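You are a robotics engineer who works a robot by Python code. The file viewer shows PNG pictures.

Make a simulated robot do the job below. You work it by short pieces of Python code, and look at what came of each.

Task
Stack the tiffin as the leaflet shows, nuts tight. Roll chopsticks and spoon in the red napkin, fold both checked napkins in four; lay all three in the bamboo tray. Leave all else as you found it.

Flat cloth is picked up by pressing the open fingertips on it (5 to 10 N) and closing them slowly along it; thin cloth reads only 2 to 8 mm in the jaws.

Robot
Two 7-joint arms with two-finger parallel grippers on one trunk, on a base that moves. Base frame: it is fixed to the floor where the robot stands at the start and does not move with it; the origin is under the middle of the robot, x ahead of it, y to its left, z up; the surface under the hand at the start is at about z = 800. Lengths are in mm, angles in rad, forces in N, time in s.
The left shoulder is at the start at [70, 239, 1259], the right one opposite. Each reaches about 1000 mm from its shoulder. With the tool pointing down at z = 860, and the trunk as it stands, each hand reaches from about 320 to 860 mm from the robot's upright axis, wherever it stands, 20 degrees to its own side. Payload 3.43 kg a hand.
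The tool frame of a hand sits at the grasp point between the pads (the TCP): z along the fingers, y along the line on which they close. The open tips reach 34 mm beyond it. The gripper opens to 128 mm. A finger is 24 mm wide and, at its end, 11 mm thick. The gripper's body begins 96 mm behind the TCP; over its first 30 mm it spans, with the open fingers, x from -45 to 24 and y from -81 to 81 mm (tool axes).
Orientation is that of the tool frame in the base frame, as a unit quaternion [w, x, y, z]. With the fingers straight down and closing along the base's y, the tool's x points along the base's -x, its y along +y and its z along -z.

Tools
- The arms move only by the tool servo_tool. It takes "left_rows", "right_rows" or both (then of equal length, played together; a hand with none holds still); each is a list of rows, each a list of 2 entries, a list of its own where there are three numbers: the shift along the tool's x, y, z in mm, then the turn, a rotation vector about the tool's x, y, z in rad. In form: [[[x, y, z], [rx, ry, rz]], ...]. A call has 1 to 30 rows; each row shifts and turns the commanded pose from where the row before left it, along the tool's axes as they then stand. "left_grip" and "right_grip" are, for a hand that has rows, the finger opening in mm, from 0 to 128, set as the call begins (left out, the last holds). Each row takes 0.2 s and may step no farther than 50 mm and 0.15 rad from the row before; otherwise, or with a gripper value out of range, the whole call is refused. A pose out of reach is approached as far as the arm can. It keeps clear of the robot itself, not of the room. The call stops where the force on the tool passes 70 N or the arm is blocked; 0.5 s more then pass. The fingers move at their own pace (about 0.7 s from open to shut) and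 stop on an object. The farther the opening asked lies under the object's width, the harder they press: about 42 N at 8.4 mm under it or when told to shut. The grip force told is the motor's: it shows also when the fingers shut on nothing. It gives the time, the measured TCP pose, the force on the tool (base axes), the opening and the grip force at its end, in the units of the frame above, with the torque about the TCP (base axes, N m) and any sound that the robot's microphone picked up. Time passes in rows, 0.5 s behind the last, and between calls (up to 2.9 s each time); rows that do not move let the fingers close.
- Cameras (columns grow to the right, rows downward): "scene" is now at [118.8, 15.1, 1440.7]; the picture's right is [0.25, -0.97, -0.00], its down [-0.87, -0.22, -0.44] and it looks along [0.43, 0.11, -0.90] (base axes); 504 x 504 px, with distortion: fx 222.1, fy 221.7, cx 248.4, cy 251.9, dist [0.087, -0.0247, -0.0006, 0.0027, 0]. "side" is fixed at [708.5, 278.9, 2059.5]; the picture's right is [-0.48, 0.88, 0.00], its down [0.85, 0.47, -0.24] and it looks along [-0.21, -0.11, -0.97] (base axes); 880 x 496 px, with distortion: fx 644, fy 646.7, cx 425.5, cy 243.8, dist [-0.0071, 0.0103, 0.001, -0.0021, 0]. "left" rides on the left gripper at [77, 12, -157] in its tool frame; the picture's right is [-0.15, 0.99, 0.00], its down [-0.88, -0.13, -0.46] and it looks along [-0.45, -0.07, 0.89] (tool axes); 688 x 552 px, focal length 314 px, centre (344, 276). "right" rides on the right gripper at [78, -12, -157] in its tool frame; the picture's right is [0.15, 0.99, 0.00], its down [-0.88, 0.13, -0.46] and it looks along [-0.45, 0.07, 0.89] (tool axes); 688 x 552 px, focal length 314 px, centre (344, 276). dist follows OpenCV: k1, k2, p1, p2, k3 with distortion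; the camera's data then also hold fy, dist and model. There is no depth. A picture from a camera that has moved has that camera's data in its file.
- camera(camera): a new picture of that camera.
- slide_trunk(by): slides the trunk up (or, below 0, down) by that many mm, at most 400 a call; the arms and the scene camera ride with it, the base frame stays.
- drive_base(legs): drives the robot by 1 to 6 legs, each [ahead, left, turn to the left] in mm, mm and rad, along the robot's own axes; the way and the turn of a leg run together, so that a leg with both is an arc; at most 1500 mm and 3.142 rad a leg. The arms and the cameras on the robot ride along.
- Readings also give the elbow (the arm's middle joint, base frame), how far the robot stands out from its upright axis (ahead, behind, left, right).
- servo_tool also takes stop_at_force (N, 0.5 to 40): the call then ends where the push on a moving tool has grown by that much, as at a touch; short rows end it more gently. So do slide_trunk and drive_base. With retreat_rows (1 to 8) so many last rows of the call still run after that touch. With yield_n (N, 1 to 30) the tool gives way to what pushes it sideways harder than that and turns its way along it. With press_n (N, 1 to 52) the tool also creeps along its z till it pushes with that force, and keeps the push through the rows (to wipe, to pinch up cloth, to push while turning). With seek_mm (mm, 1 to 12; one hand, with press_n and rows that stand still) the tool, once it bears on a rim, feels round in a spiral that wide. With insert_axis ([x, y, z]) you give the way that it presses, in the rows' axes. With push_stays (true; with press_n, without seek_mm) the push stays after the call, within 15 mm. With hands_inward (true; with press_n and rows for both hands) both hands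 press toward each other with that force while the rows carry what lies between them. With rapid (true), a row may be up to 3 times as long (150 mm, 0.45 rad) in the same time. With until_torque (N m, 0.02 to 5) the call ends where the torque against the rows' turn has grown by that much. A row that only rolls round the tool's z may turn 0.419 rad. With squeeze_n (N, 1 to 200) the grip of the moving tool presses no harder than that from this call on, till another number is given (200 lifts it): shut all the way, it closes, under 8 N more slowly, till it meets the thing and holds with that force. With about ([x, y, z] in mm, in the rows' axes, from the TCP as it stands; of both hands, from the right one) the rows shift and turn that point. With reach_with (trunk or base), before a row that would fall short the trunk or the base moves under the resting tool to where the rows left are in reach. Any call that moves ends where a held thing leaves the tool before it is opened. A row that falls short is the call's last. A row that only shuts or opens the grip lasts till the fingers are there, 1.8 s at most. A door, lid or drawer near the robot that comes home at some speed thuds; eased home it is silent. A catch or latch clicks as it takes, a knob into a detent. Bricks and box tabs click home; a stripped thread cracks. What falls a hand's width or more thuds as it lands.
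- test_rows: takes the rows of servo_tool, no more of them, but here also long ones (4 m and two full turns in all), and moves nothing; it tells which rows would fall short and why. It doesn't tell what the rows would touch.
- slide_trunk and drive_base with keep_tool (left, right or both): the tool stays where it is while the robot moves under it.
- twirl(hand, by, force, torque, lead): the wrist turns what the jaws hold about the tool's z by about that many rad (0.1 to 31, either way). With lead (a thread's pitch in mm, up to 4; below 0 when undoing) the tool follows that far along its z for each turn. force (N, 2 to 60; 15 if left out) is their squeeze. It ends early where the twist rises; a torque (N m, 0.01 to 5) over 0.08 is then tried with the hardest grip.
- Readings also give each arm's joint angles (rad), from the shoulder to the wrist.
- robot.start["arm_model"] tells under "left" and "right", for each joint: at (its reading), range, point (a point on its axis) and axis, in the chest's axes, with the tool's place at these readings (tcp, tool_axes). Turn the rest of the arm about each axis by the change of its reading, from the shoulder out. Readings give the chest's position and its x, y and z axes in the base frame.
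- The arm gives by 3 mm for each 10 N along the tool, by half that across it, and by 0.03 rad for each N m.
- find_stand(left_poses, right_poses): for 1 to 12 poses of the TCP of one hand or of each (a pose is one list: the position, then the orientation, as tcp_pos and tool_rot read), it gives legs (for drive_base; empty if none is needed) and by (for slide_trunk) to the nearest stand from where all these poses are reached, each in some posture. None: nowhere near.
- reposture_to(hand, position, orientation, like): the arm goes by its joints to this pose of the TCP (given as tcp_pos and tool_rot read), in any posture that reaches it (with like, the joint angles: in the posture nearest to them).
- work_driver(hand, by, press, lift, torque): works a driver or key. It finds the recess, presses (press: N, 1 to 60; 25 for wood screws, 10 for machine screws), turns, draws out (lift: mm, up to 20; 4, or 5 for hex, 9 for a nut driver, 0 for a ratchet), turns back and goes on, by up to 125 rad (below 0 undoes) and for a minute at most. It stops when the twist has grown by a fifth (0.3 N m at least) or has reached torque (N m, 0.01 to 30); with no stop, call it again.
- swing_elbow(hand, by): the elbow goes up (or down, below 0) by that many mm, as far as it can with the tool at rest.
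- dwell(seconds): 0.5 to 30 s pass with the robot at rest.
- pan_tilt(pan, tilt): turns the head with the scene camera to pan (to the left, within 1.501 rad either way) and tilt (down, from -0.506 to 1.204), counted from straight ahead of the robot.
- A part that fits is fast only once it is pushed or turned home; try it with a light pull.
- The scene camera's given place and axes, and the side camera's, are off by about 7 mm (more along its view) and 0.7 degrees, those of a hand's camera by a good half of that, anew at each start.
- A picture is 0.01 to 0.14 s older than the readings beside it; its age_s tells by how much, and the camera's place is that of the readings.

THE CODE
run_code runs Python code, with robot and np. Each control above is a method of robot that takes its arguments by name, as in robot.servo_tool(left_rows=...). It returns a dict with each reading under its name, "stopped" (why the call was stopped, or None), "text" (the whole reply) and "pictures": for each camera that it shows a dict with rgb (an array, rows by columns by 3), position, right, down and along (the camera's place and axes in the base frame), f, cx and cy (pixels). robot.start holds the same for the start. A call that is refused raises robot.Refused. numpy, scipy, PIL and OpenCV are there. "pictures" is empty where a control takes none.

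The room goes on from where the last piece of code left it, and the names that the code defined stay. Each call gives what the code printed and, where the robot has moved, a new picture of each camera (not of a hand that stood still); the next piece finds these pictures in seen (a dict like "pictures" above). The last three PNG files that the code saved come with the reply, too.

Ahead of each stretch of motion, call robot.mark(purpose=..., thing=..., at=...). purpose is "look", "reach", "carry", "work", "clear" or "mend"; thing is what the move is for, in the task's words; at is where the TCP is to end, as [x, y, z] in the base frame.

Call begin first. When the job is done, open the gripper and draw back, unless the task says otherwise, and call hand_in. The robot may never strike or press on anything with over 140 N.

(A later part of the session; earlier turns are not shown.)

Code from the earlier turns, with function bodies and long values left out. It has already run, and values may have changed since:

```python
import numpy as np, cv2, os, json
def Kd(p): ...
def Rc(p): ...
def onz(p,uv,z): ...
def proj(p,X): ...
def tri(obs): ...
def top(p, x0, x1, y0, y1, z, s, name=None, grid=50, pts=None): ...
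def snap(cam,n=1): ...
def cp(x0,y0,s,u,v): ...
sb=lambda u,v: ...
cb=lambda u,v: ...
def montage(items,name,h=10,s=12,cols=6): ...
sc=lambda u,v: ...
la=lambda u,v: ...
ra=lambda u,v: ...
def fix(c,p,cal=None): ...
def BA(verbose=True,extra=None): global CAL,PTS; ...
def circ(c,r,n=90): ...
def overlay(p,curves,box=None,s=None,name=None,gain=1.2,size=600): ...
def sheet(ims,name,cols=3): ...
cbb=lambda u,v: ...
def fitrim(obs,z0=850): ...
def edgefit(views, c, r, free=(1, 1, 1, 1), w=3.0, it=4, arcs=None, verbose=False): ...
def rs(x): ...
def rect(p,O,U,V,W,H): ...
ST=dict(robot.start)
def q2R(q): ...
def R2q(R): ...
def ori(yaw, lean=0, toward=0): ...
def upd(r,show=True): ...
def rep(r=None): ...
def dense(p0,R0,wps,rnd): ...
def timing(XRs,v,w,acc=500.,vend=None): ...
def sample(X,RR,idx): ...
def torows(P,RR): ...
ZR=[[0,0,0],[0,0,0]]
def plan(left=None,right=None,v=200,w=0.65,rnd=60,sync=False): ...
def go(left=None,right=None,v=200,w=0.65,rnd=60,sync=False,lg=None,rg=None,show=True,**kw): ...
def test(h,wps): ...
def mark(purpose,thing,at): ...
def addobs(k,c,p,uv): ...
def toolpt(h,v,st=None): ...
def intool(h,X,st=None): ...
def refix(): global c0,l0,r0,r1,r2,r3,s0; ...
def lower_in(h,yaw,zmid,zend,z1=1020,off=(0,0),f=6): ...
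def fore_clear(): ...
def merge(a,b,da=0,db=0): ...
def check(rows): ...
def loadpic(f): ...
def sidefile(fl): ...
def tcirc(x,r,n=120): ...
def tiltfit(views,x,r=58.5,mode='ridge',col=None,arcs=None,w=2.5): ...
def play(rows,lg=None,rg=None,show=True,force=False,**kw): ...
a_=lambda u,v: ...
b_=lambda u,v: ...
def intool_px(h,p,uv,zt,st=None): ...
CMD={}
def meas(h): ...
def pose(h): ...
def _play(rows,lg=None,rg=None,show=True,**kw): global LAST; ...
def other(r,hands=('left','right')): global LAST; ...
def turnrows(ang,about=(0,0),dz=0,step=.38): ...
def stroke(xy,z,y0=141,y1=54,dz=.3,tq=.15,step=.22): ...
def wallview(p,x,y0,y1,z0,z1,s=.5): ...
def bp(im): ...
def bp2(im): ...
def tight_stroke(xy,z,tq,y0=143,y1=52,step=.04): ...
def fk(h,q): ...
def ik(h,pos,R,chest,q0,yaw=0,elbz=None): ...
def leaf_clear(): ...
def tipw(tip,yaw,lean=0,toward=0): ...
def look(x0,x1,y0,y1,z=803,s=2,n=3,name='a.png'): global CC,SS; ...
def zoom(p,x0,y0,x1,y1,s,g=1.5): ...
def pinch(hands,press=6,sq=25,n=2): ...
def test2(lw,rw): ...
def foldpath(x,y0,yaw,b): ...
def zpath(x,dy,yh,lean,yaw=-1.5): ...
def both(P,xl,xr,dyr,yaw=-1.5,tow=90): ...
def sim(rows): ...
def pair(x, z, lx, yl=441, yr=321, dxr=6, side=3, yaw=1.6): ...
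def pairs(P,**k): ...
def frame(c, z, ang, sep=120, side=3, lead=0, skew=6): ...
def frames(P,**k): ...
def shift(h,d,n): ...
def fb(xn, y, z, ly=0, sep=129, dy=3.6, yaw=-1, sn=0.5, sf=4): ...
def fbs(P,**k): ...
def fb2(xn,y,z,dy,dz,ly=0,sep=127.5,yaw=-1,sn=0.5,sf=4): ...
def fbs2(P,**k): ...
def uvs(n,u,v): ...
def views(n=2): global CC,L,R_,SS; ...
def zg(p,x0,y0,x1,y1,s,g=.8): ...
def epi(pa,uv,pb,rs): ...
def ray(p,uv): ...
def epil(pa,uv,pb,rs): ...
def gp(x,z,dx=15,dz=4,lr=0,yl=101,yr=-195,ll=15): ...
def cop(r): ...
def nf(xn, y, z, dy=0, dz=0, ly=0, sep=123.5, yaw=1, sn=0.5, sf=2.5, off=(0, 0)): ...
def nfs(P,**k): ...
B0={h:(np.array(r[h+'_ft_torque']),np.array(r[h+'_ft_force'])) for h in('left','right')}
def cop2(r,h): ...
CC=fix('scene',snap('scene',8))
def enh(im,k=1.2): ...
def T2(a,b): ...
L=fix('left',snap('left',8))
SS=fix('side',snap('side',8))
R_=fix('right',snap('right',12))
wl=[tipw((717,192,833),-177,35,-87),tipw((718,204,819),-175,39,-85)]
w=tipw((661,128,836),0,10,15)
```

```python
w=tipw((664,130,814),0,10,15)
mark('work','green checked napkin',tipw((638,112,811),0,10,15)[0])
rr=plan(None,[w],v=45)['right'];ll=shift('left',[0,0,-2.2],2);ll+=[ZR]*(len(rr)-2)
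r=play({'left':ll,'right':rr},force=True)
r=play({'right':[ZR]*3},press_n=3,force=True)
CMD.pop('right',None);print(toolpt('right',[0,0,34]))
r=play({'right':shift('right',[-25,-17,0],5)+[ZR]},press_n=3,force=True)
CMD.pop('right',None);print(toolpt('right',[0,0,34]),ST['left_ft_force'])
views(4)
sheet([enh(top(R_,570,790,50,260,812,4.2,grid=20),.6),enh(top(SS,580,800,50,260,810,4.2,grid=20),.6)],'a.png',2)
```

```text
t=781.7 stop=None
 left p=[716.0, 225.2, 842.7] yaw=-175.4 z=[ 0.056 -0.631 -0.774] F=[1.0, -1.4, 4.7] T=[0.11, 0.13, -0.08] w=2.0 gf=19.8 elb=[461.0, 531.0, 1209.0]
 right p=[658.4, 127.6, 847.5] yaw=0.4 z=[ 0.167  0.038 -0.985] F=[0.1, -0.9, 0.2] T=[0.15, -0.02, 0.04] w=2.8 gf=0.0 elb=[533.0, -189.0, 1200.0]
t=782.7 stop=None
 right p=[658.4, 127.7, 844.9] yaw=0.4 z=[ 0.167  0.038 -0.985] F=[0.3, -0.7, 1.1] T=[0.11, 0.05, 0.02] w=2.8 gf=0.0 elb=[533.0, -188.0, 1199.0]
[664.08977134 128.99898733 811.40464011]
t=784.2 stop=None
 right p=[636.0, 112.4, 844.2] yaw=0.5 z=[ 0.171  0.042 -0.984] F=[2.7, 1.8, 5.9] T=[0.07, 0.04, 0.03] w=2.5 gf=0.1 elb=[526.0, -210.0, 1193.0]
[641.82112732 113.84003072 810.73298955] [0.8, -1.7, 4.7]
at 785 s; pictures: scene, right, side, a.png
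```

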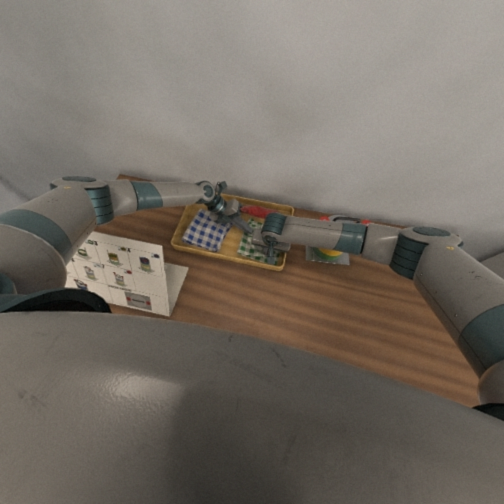

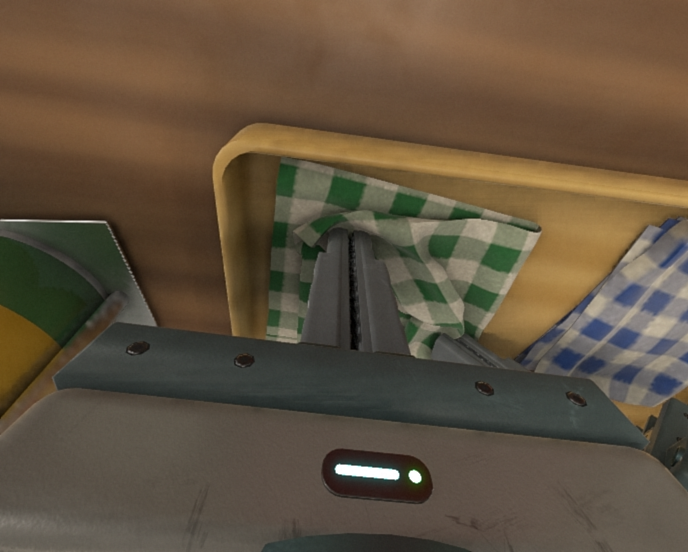

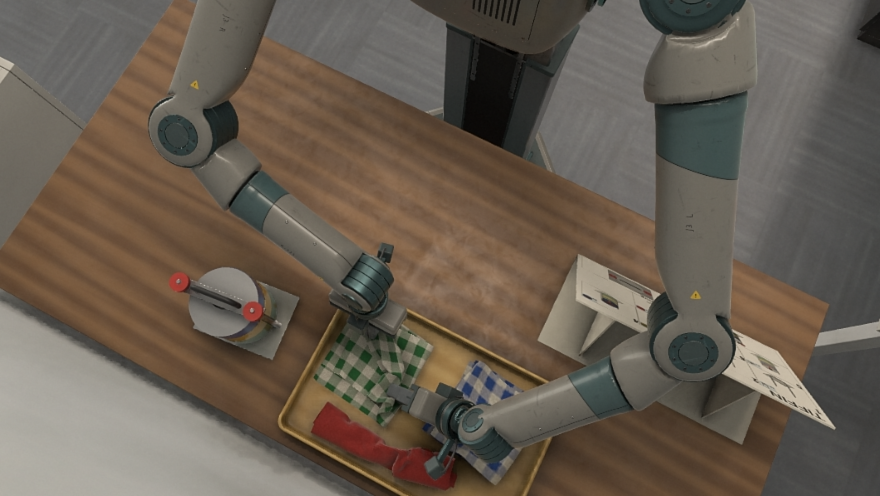

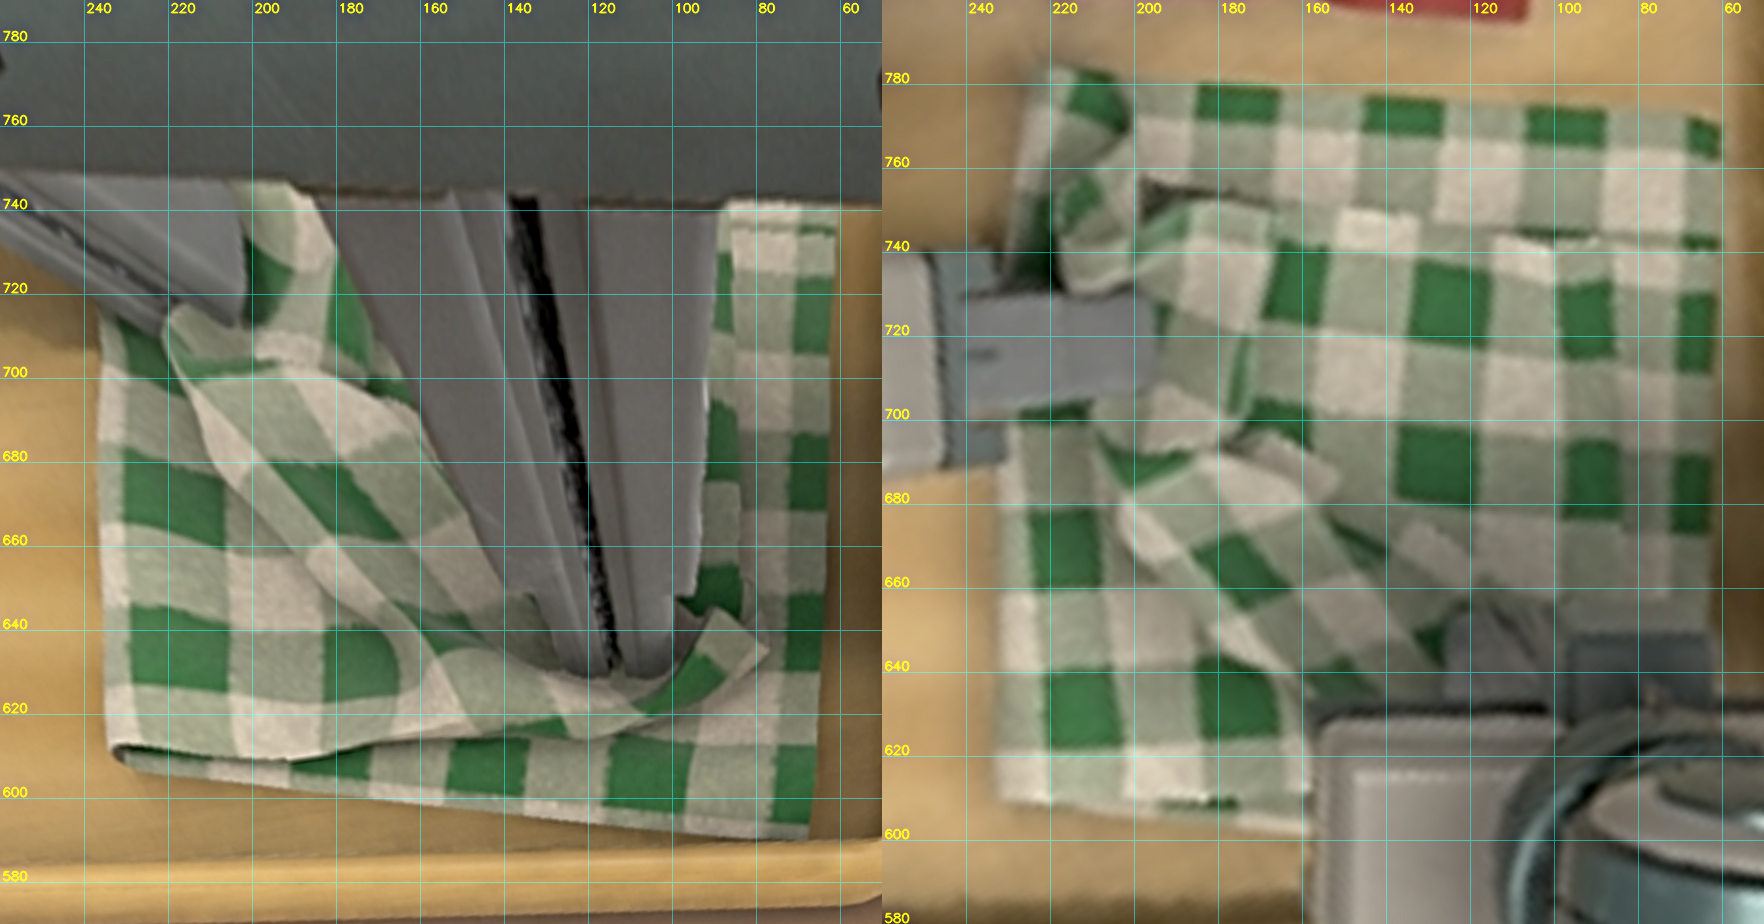

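```python
wl=[tipw((719,203,822),-175,39,-86),tipw((728,158,821),-177,36,-90)]
mark('carry','green checked napkin',wl[-1][0])
r=go(left=wl,v=50,w=0.3,rnd=5)
print(toolpt('left',[0,0,34]),leaf_clear(),ST['right_ft_force'])
views(5)
sheet([enh(top(SS,580,800,50,260,810,4.2,grid=20),.6),enh(top(L,590,810,50,260,810,4.2,grid=20),.6)],'a.png',2)
sheet([enh(top(R_,570,790,50,260,812,4.2,grid=20),.6),zg(L,290,130,500,340,4.3,.8)],'b.png',2)
```

```text
t=786.9 stop=None
 left p=[727.4, 178.0, 847.4] yaw=-176.2 z=[ 0.005 -0.586 -0.81 ] F=[0.7, -0.8, 0.1] T=[0.11, 0.09, -0.04] w=2.0 gf=20.0 elb=[491.0, 492.0, 1213.0]
[727.5565396  158.07118964 819.85334843] (139, 151) [1.3, 1.1, 6.3]
at 787 s; pictures: scene, left, side, a.png, b.png
```

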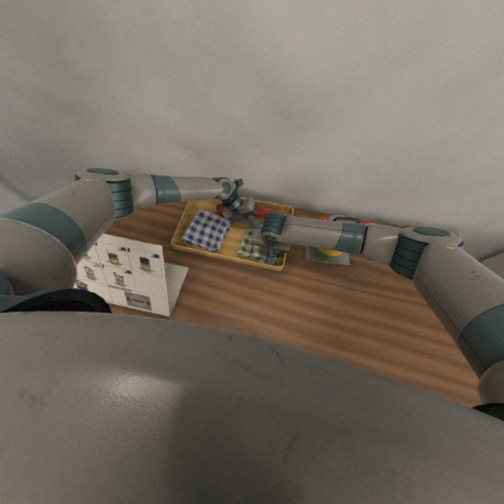

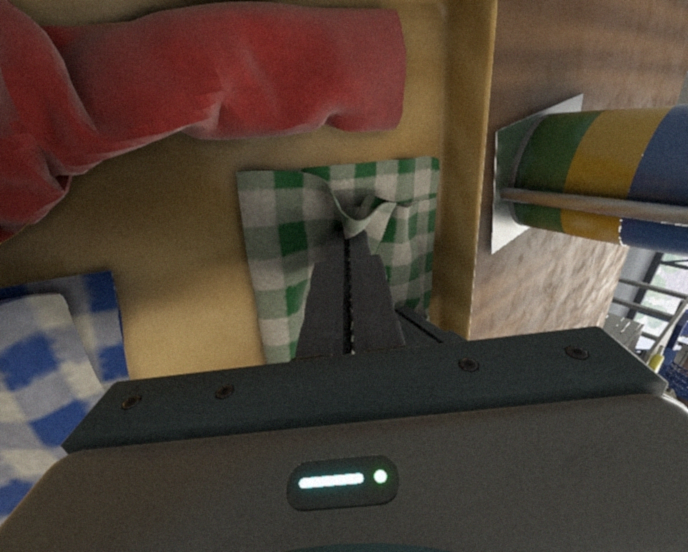

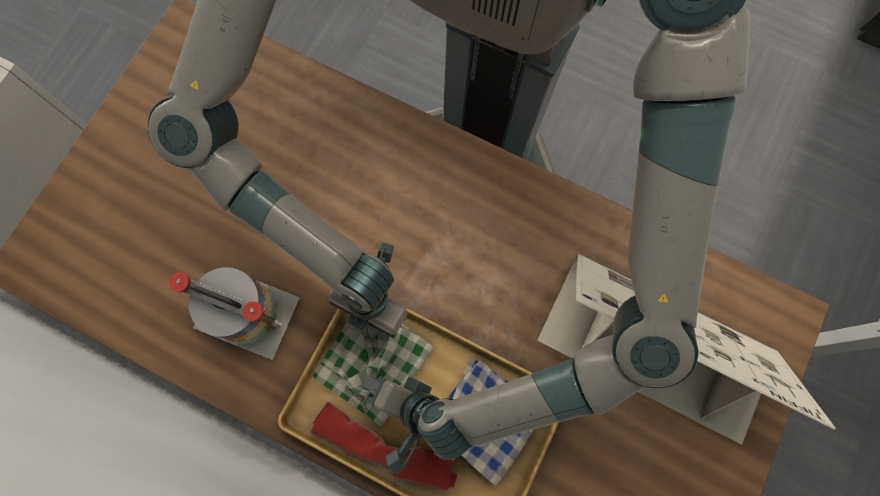

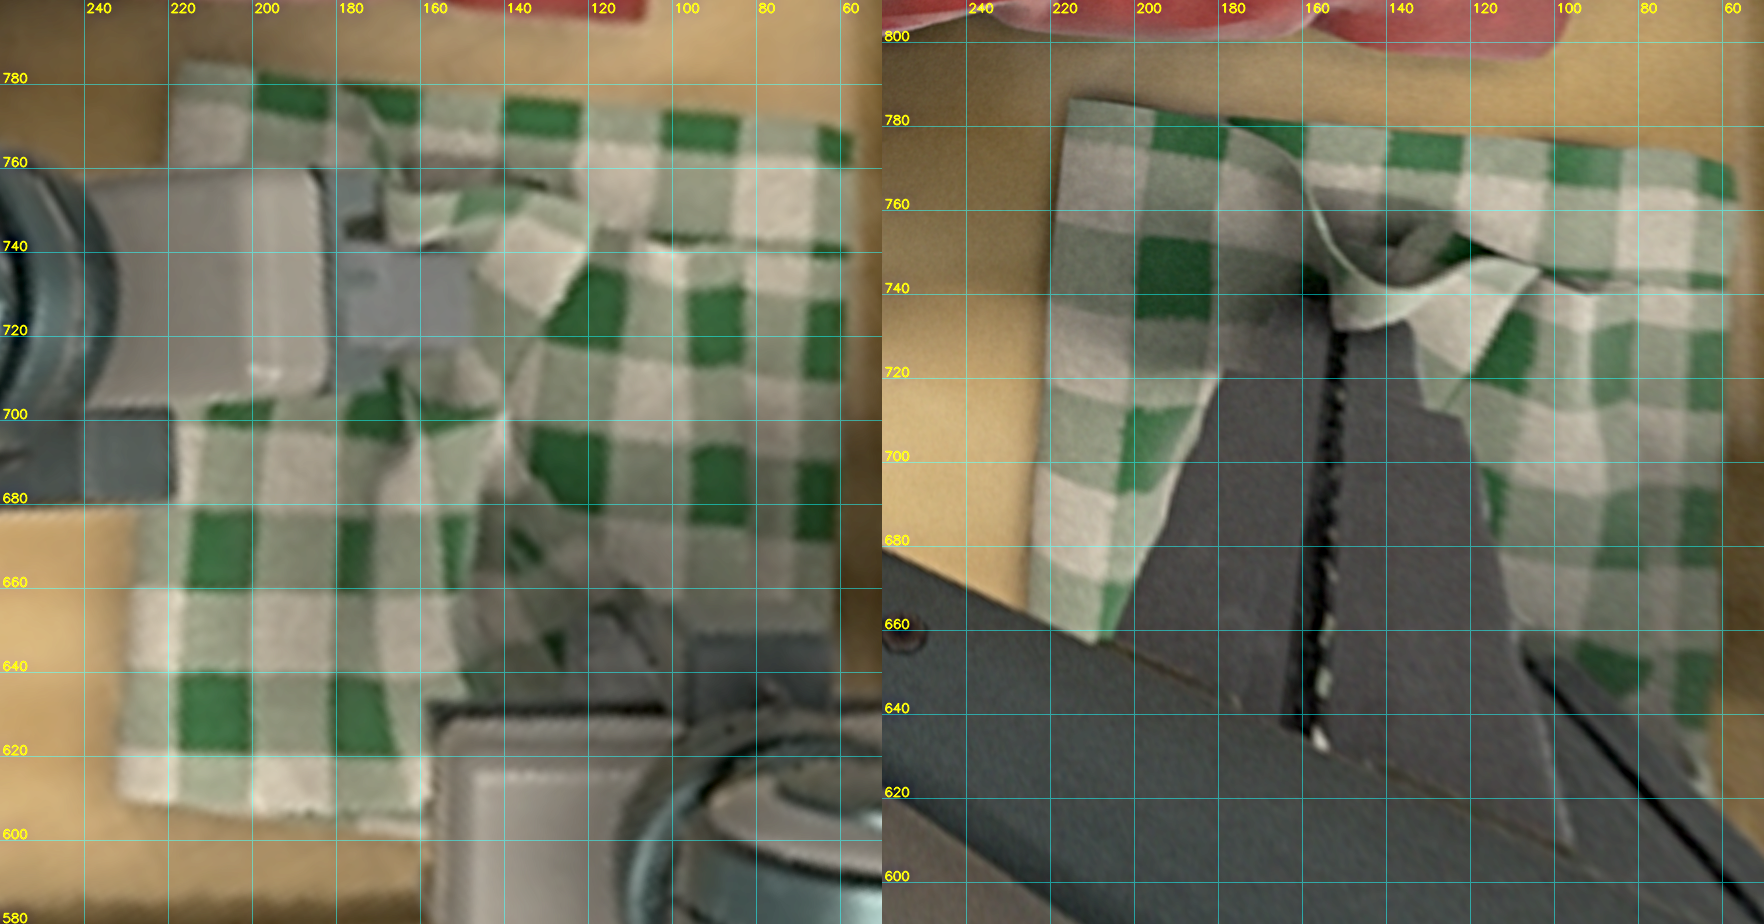

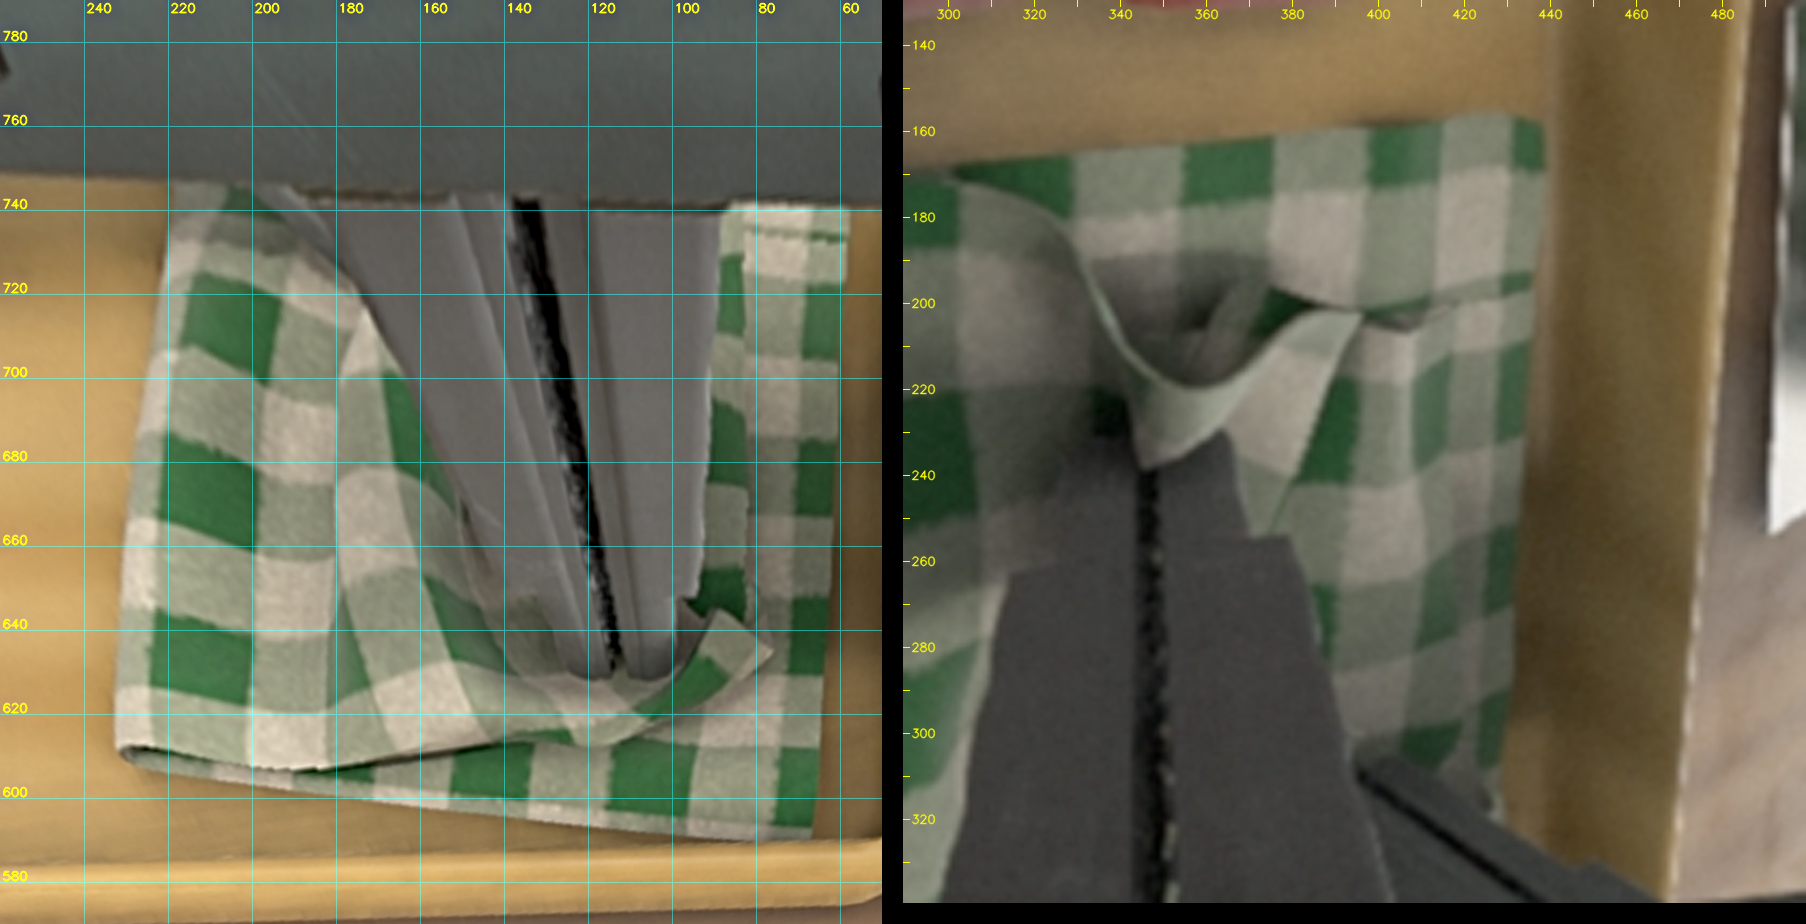

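```python
wl=[tipw((726,178,819),-176,37,-88),tipw((720,203,819),-175,39,-86)]
mark('work','green checked napkin',wl[-1][0])
r=go(left=wl,v=40,w=0.3,rnd=5)
print(toolpt('left',[0,0,34]),leaf_clear(),ST['right_ft_force'])
views(5)
sheet([enh(top(SS,580,800,50,260,810,4.2,grid=20),.6),enh(top(L,590,810,50,260,810,4.2,grid=20),.6)],'a.png',2)
sheet([zg(R_,330,200,540,370,4.3,.8),zg(L,290,130,500,340,4.3,.8)],'b.png',2)
```

```text
t=788.7 stop=None
 left p=[718.2, 224.0, 844.8] yaw=-174.4 z=[ 0.044 -0.627 -0.778] F=[0.2, -2.1, 0.3] T=[0.23, 0.02, 0.01] w=2.0 gf=19.7 elb=[464.0, 528.0, 1210.0]
[719.68589334 202.69628042 818.34355177] (121, 144) [1.6, 1.0, 6.0]
at 789 s; pictures: scene, left, side, a.png, b.png
```

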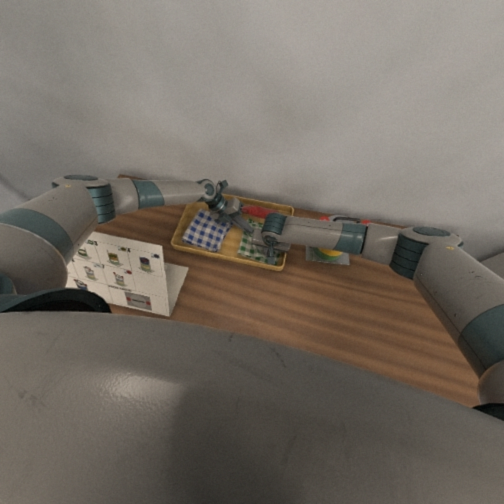

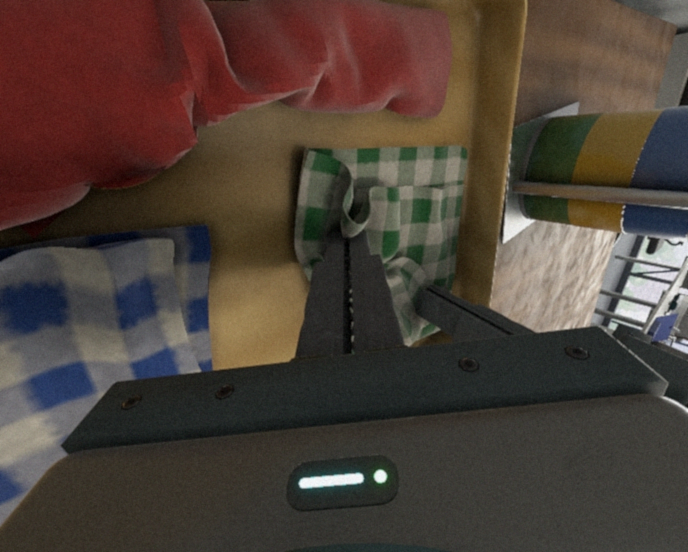

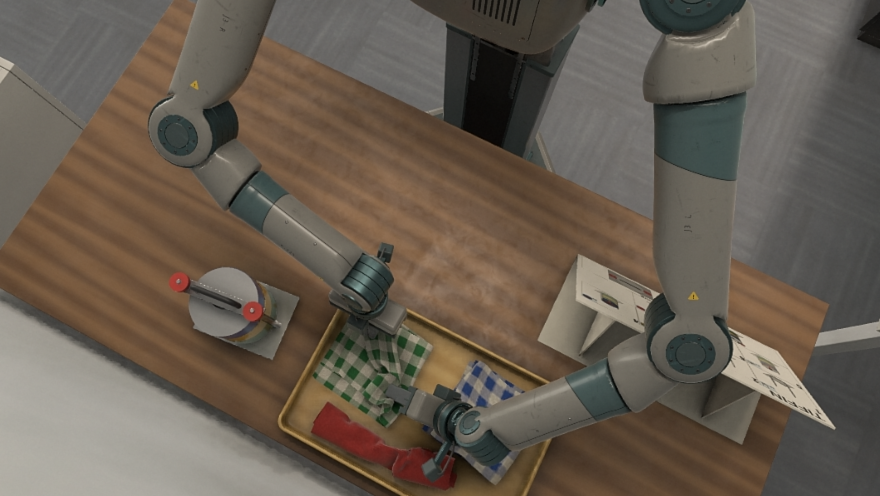

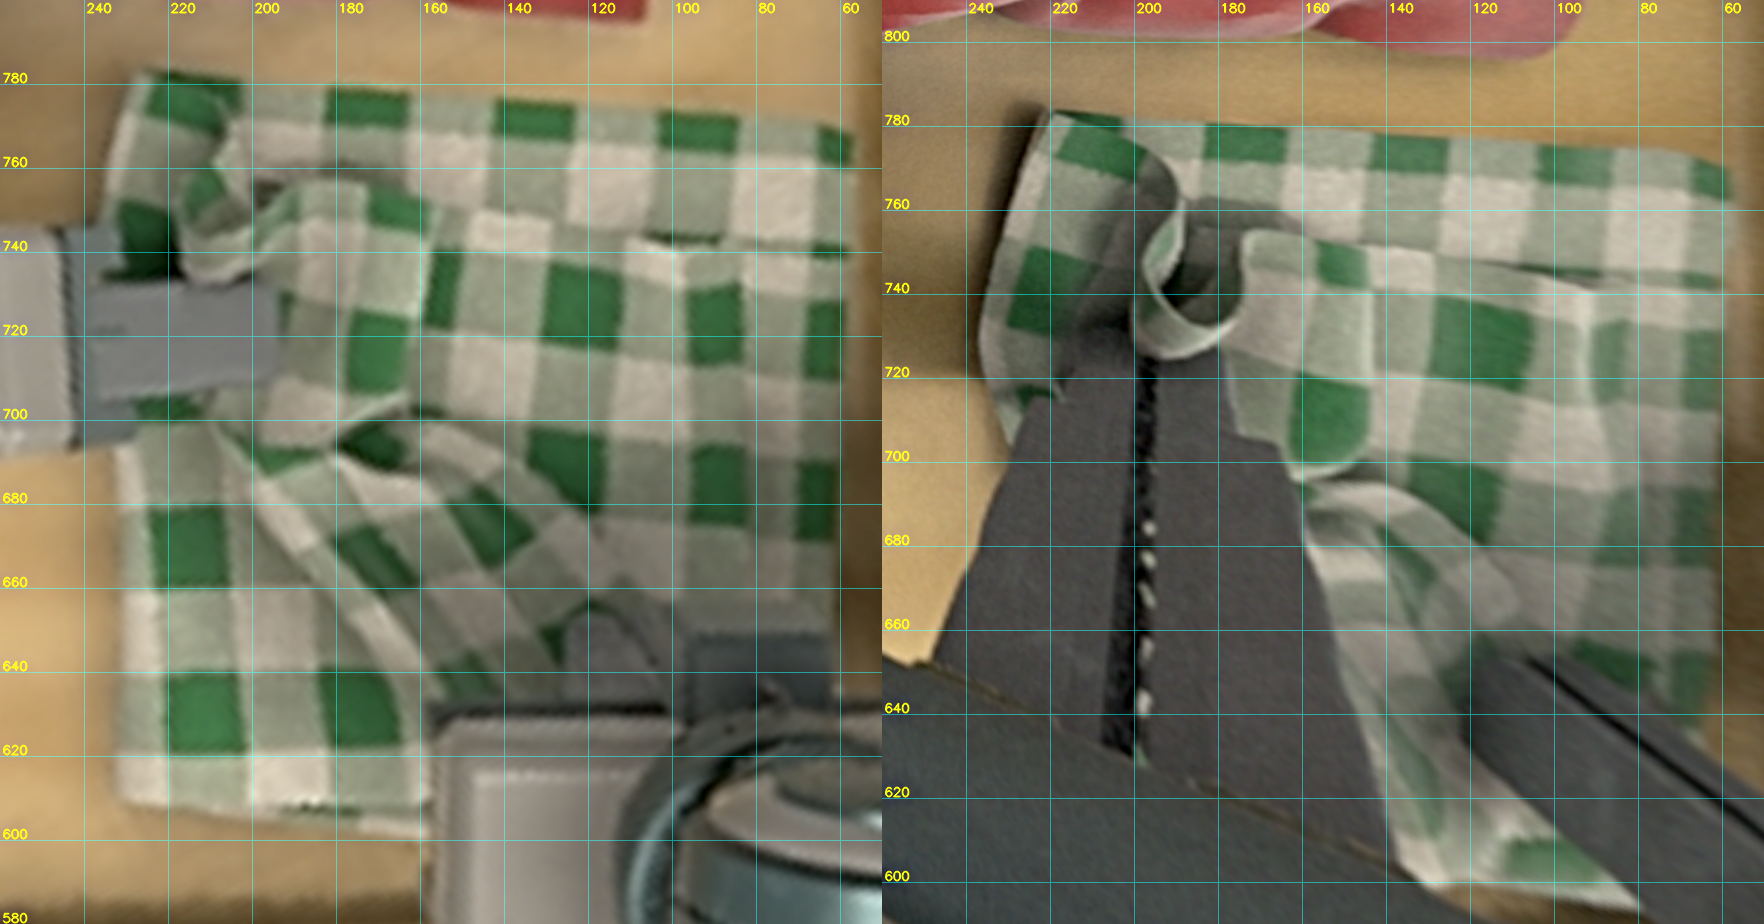

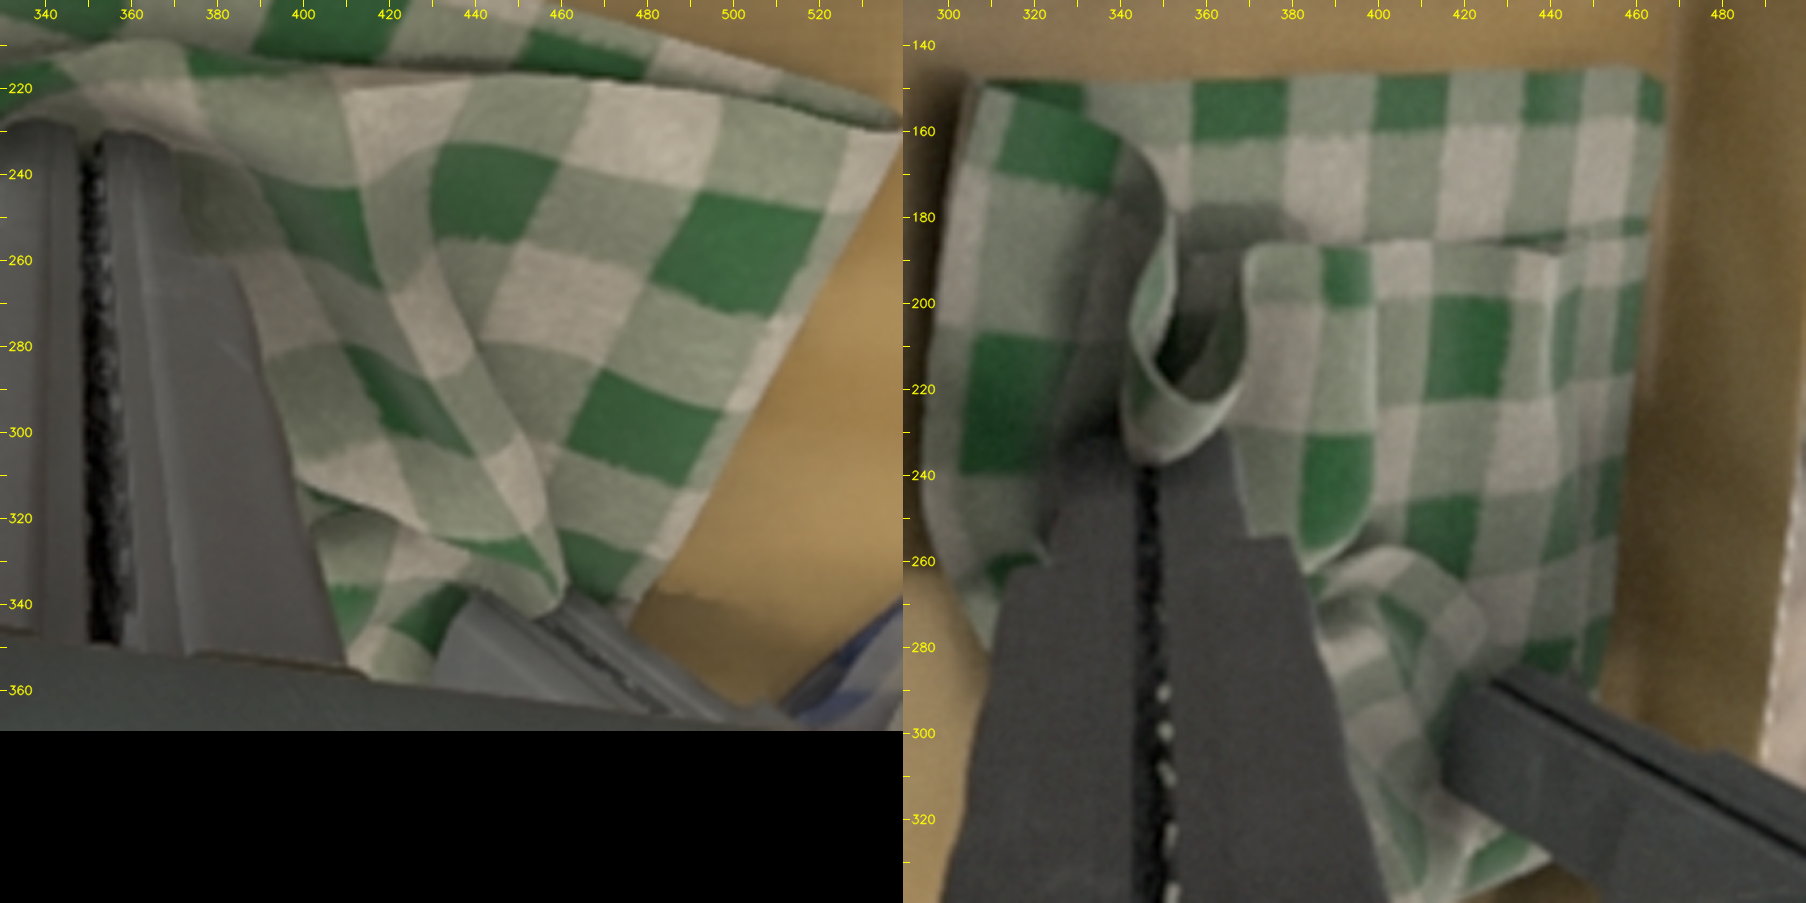

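```python
p=toolpt('left',[0,0,34]);z=pose('left')[1].apply([0,0,1])
w1=tipw(p+[0,0,7],-175,39,-86)
mark('clear','green checked napkin',tipw((731,196,856),-170)[0])
r=play({'left':shift('left',[0,0,7],1)+[ZR]},lg=12,squeeze_n=200,force=True,show=False)
wl=[tipw(p+[0,0,7]-30*z,-175,36,-86),tipw((731,200,858),-170)]
r=go(left=wl,v=90,w=0.55,rnd=15,lg=22)
print(toolpt('left',[0,0,34]),leaf_clear(),ST['right_ft_force'])
views(5)
sheet([enh(top(SS,580,800,50,260,810,4.2,grid=20),.6),enh(top(L,590,810,50,260,812,4.2,grid=20),.6)],'a.png',2)
sheet([zg(R_,330,200,540,370,4.3,.8),zg(L,270,130,480,340,4.3,.8)],'b.png',2)
```

```text
t=791.9 stop=None
 left p=[730.5, 199.6, 892.2] yaw=-169.9 z=[ 0.    -0.004 -1.   ] F=[-0.7, 0.9, -0.7] T=[-0.16, -0.12, 0.01] w=22.0 gf=0.1 elb=[563.0, 441.0, 1303.0]
[730.51197083 199.46451202 858.20027206] (243, 260) [1.4, 1.2, 6.2]
at 792 s; pictures: scene, left, side, a.png, b.png
```

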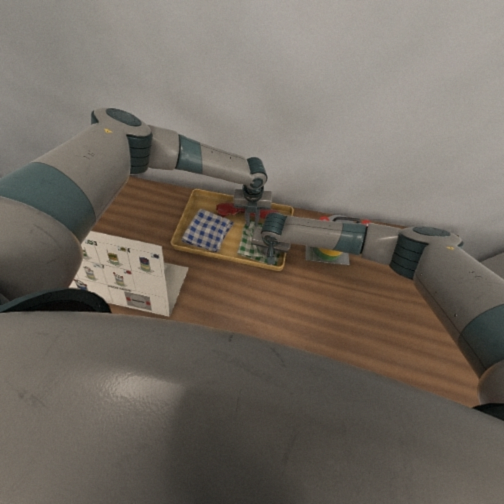

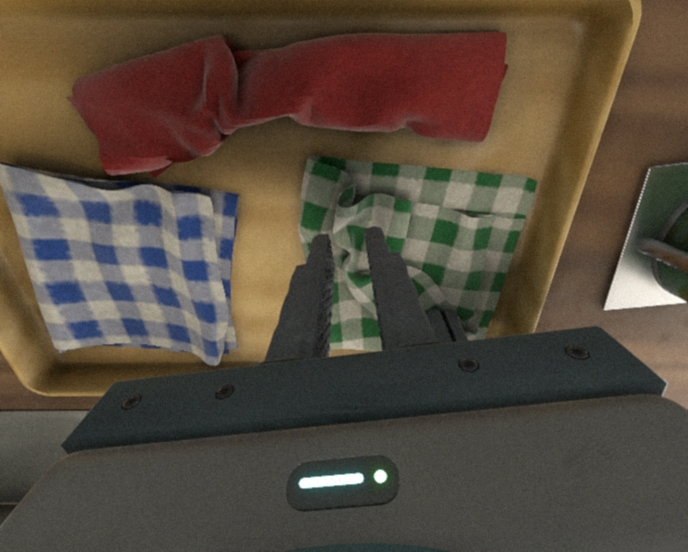

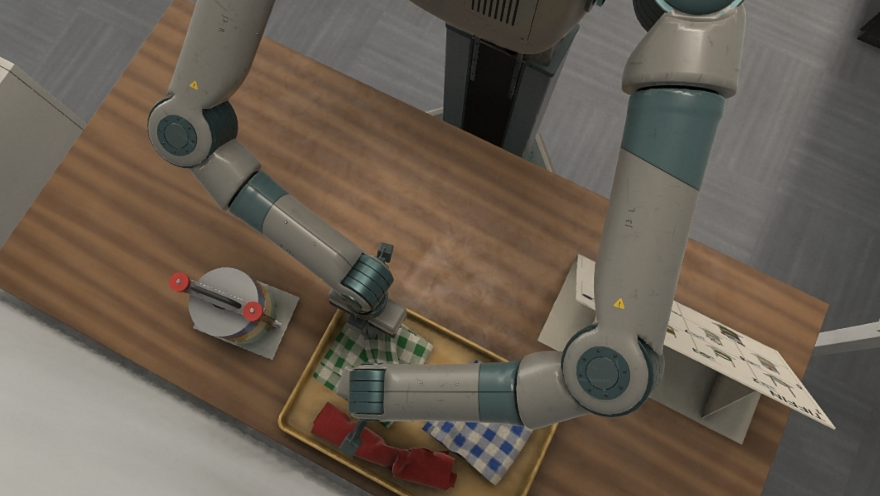

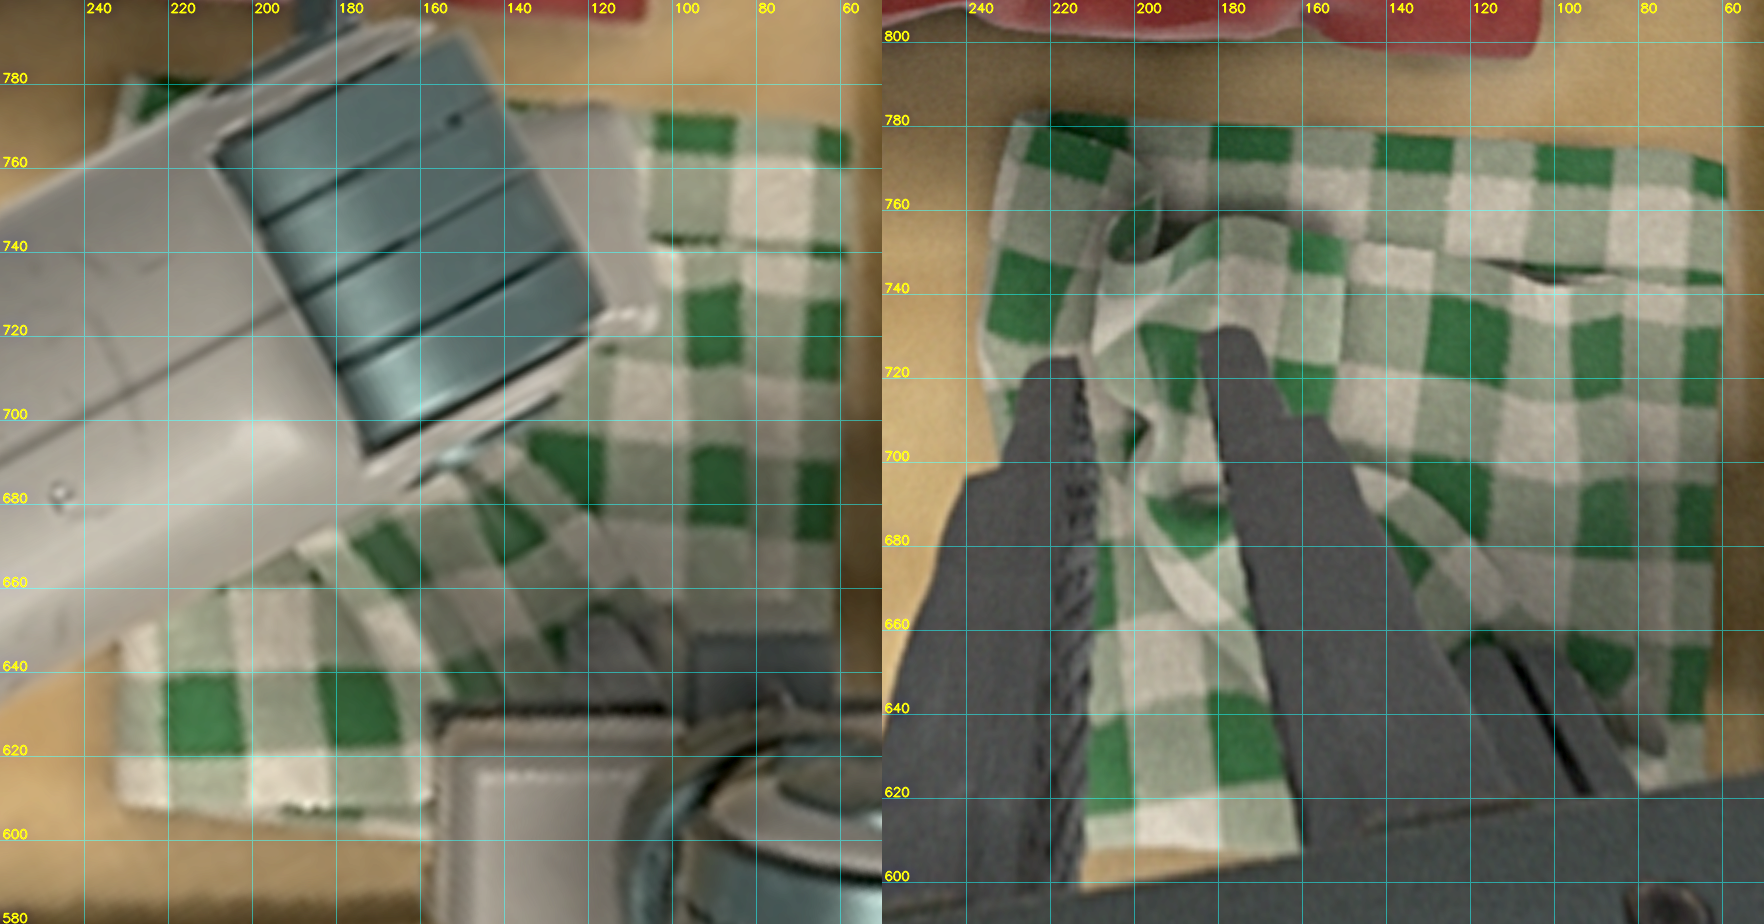

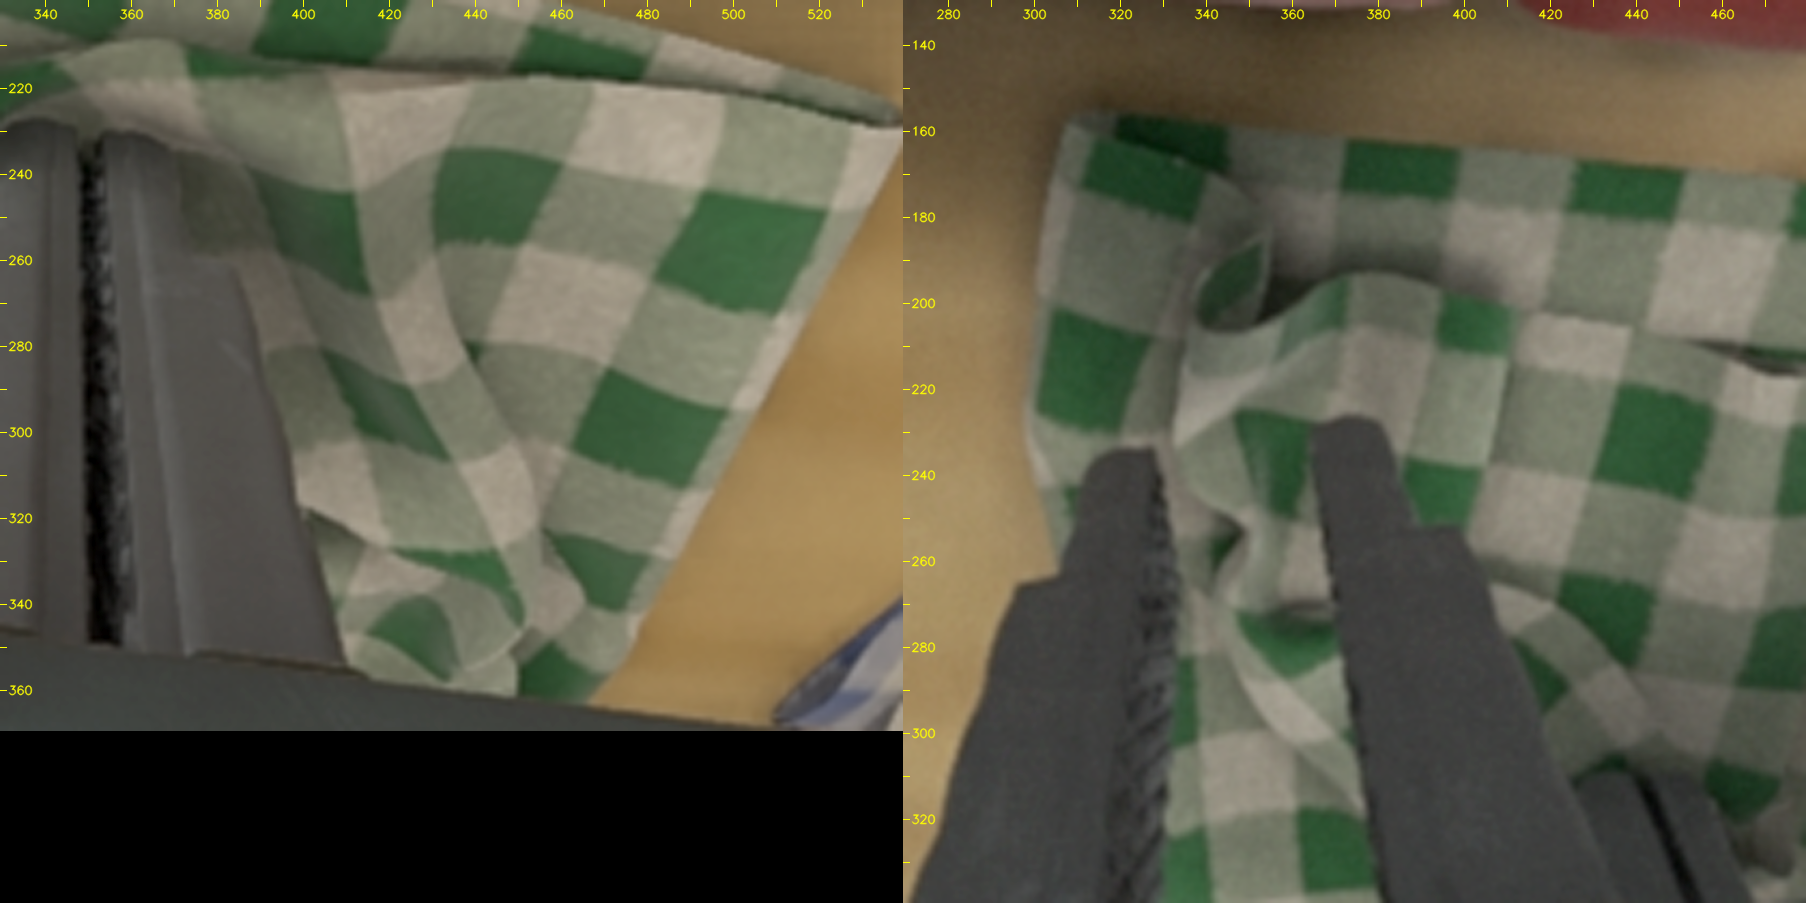

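```python
B0['left']=(np.array(ST['left_ft_torque']),np.array(ST['left_ft_force']))
yaw=-171;c=np.array([729.5,187.5,0]);u=np.array([-np.sin(np.radians(9)),np.cos(np.radians(9)),0])
P=[(0.5,840),(0,826),(3,822.5),(8,819.5),(12,815),(13.5,812)]
wl=[tipw(c+u*a+[0,0,z],yaw,0.3,-90) for a,z in P]
mark('work','green checked napkin',wl[-1][0])
r=go(left=wl[:2],v=60,rnd=6,lg=49,show=False)
r=go(left=wl[2:],v=22,rnd=2,show=False)
r=play({'left':[ZR]*3},press_n=5.5,force=True)
CMD.pop('left',None);print(cop2(r,'left'),toolpt('left',[0,0,34]))
views(4)
sheet([enh(top(L,620,810,50,260,810,4.2,grid=20),.6),zg(L,270,130,500,340,4,.8)],'a.png',2)
```

```text
t=796.3 stop=None
 left p=[727.6, 201.2, 843.3] yaw=-171.1 z=[-0.001 -0.008 -1.   ] F=[-1.2, 0.9, 6.0] T=[-0.17, -0.05, 0.0] w=49.0 gf=0.1 elb=[554.0, 425.0, 1270.0]
(-1.5, 6.7) [727.55342512 200.92354241 809.30115587]
at 796 s; pictures: scene, left, side, a.png
```

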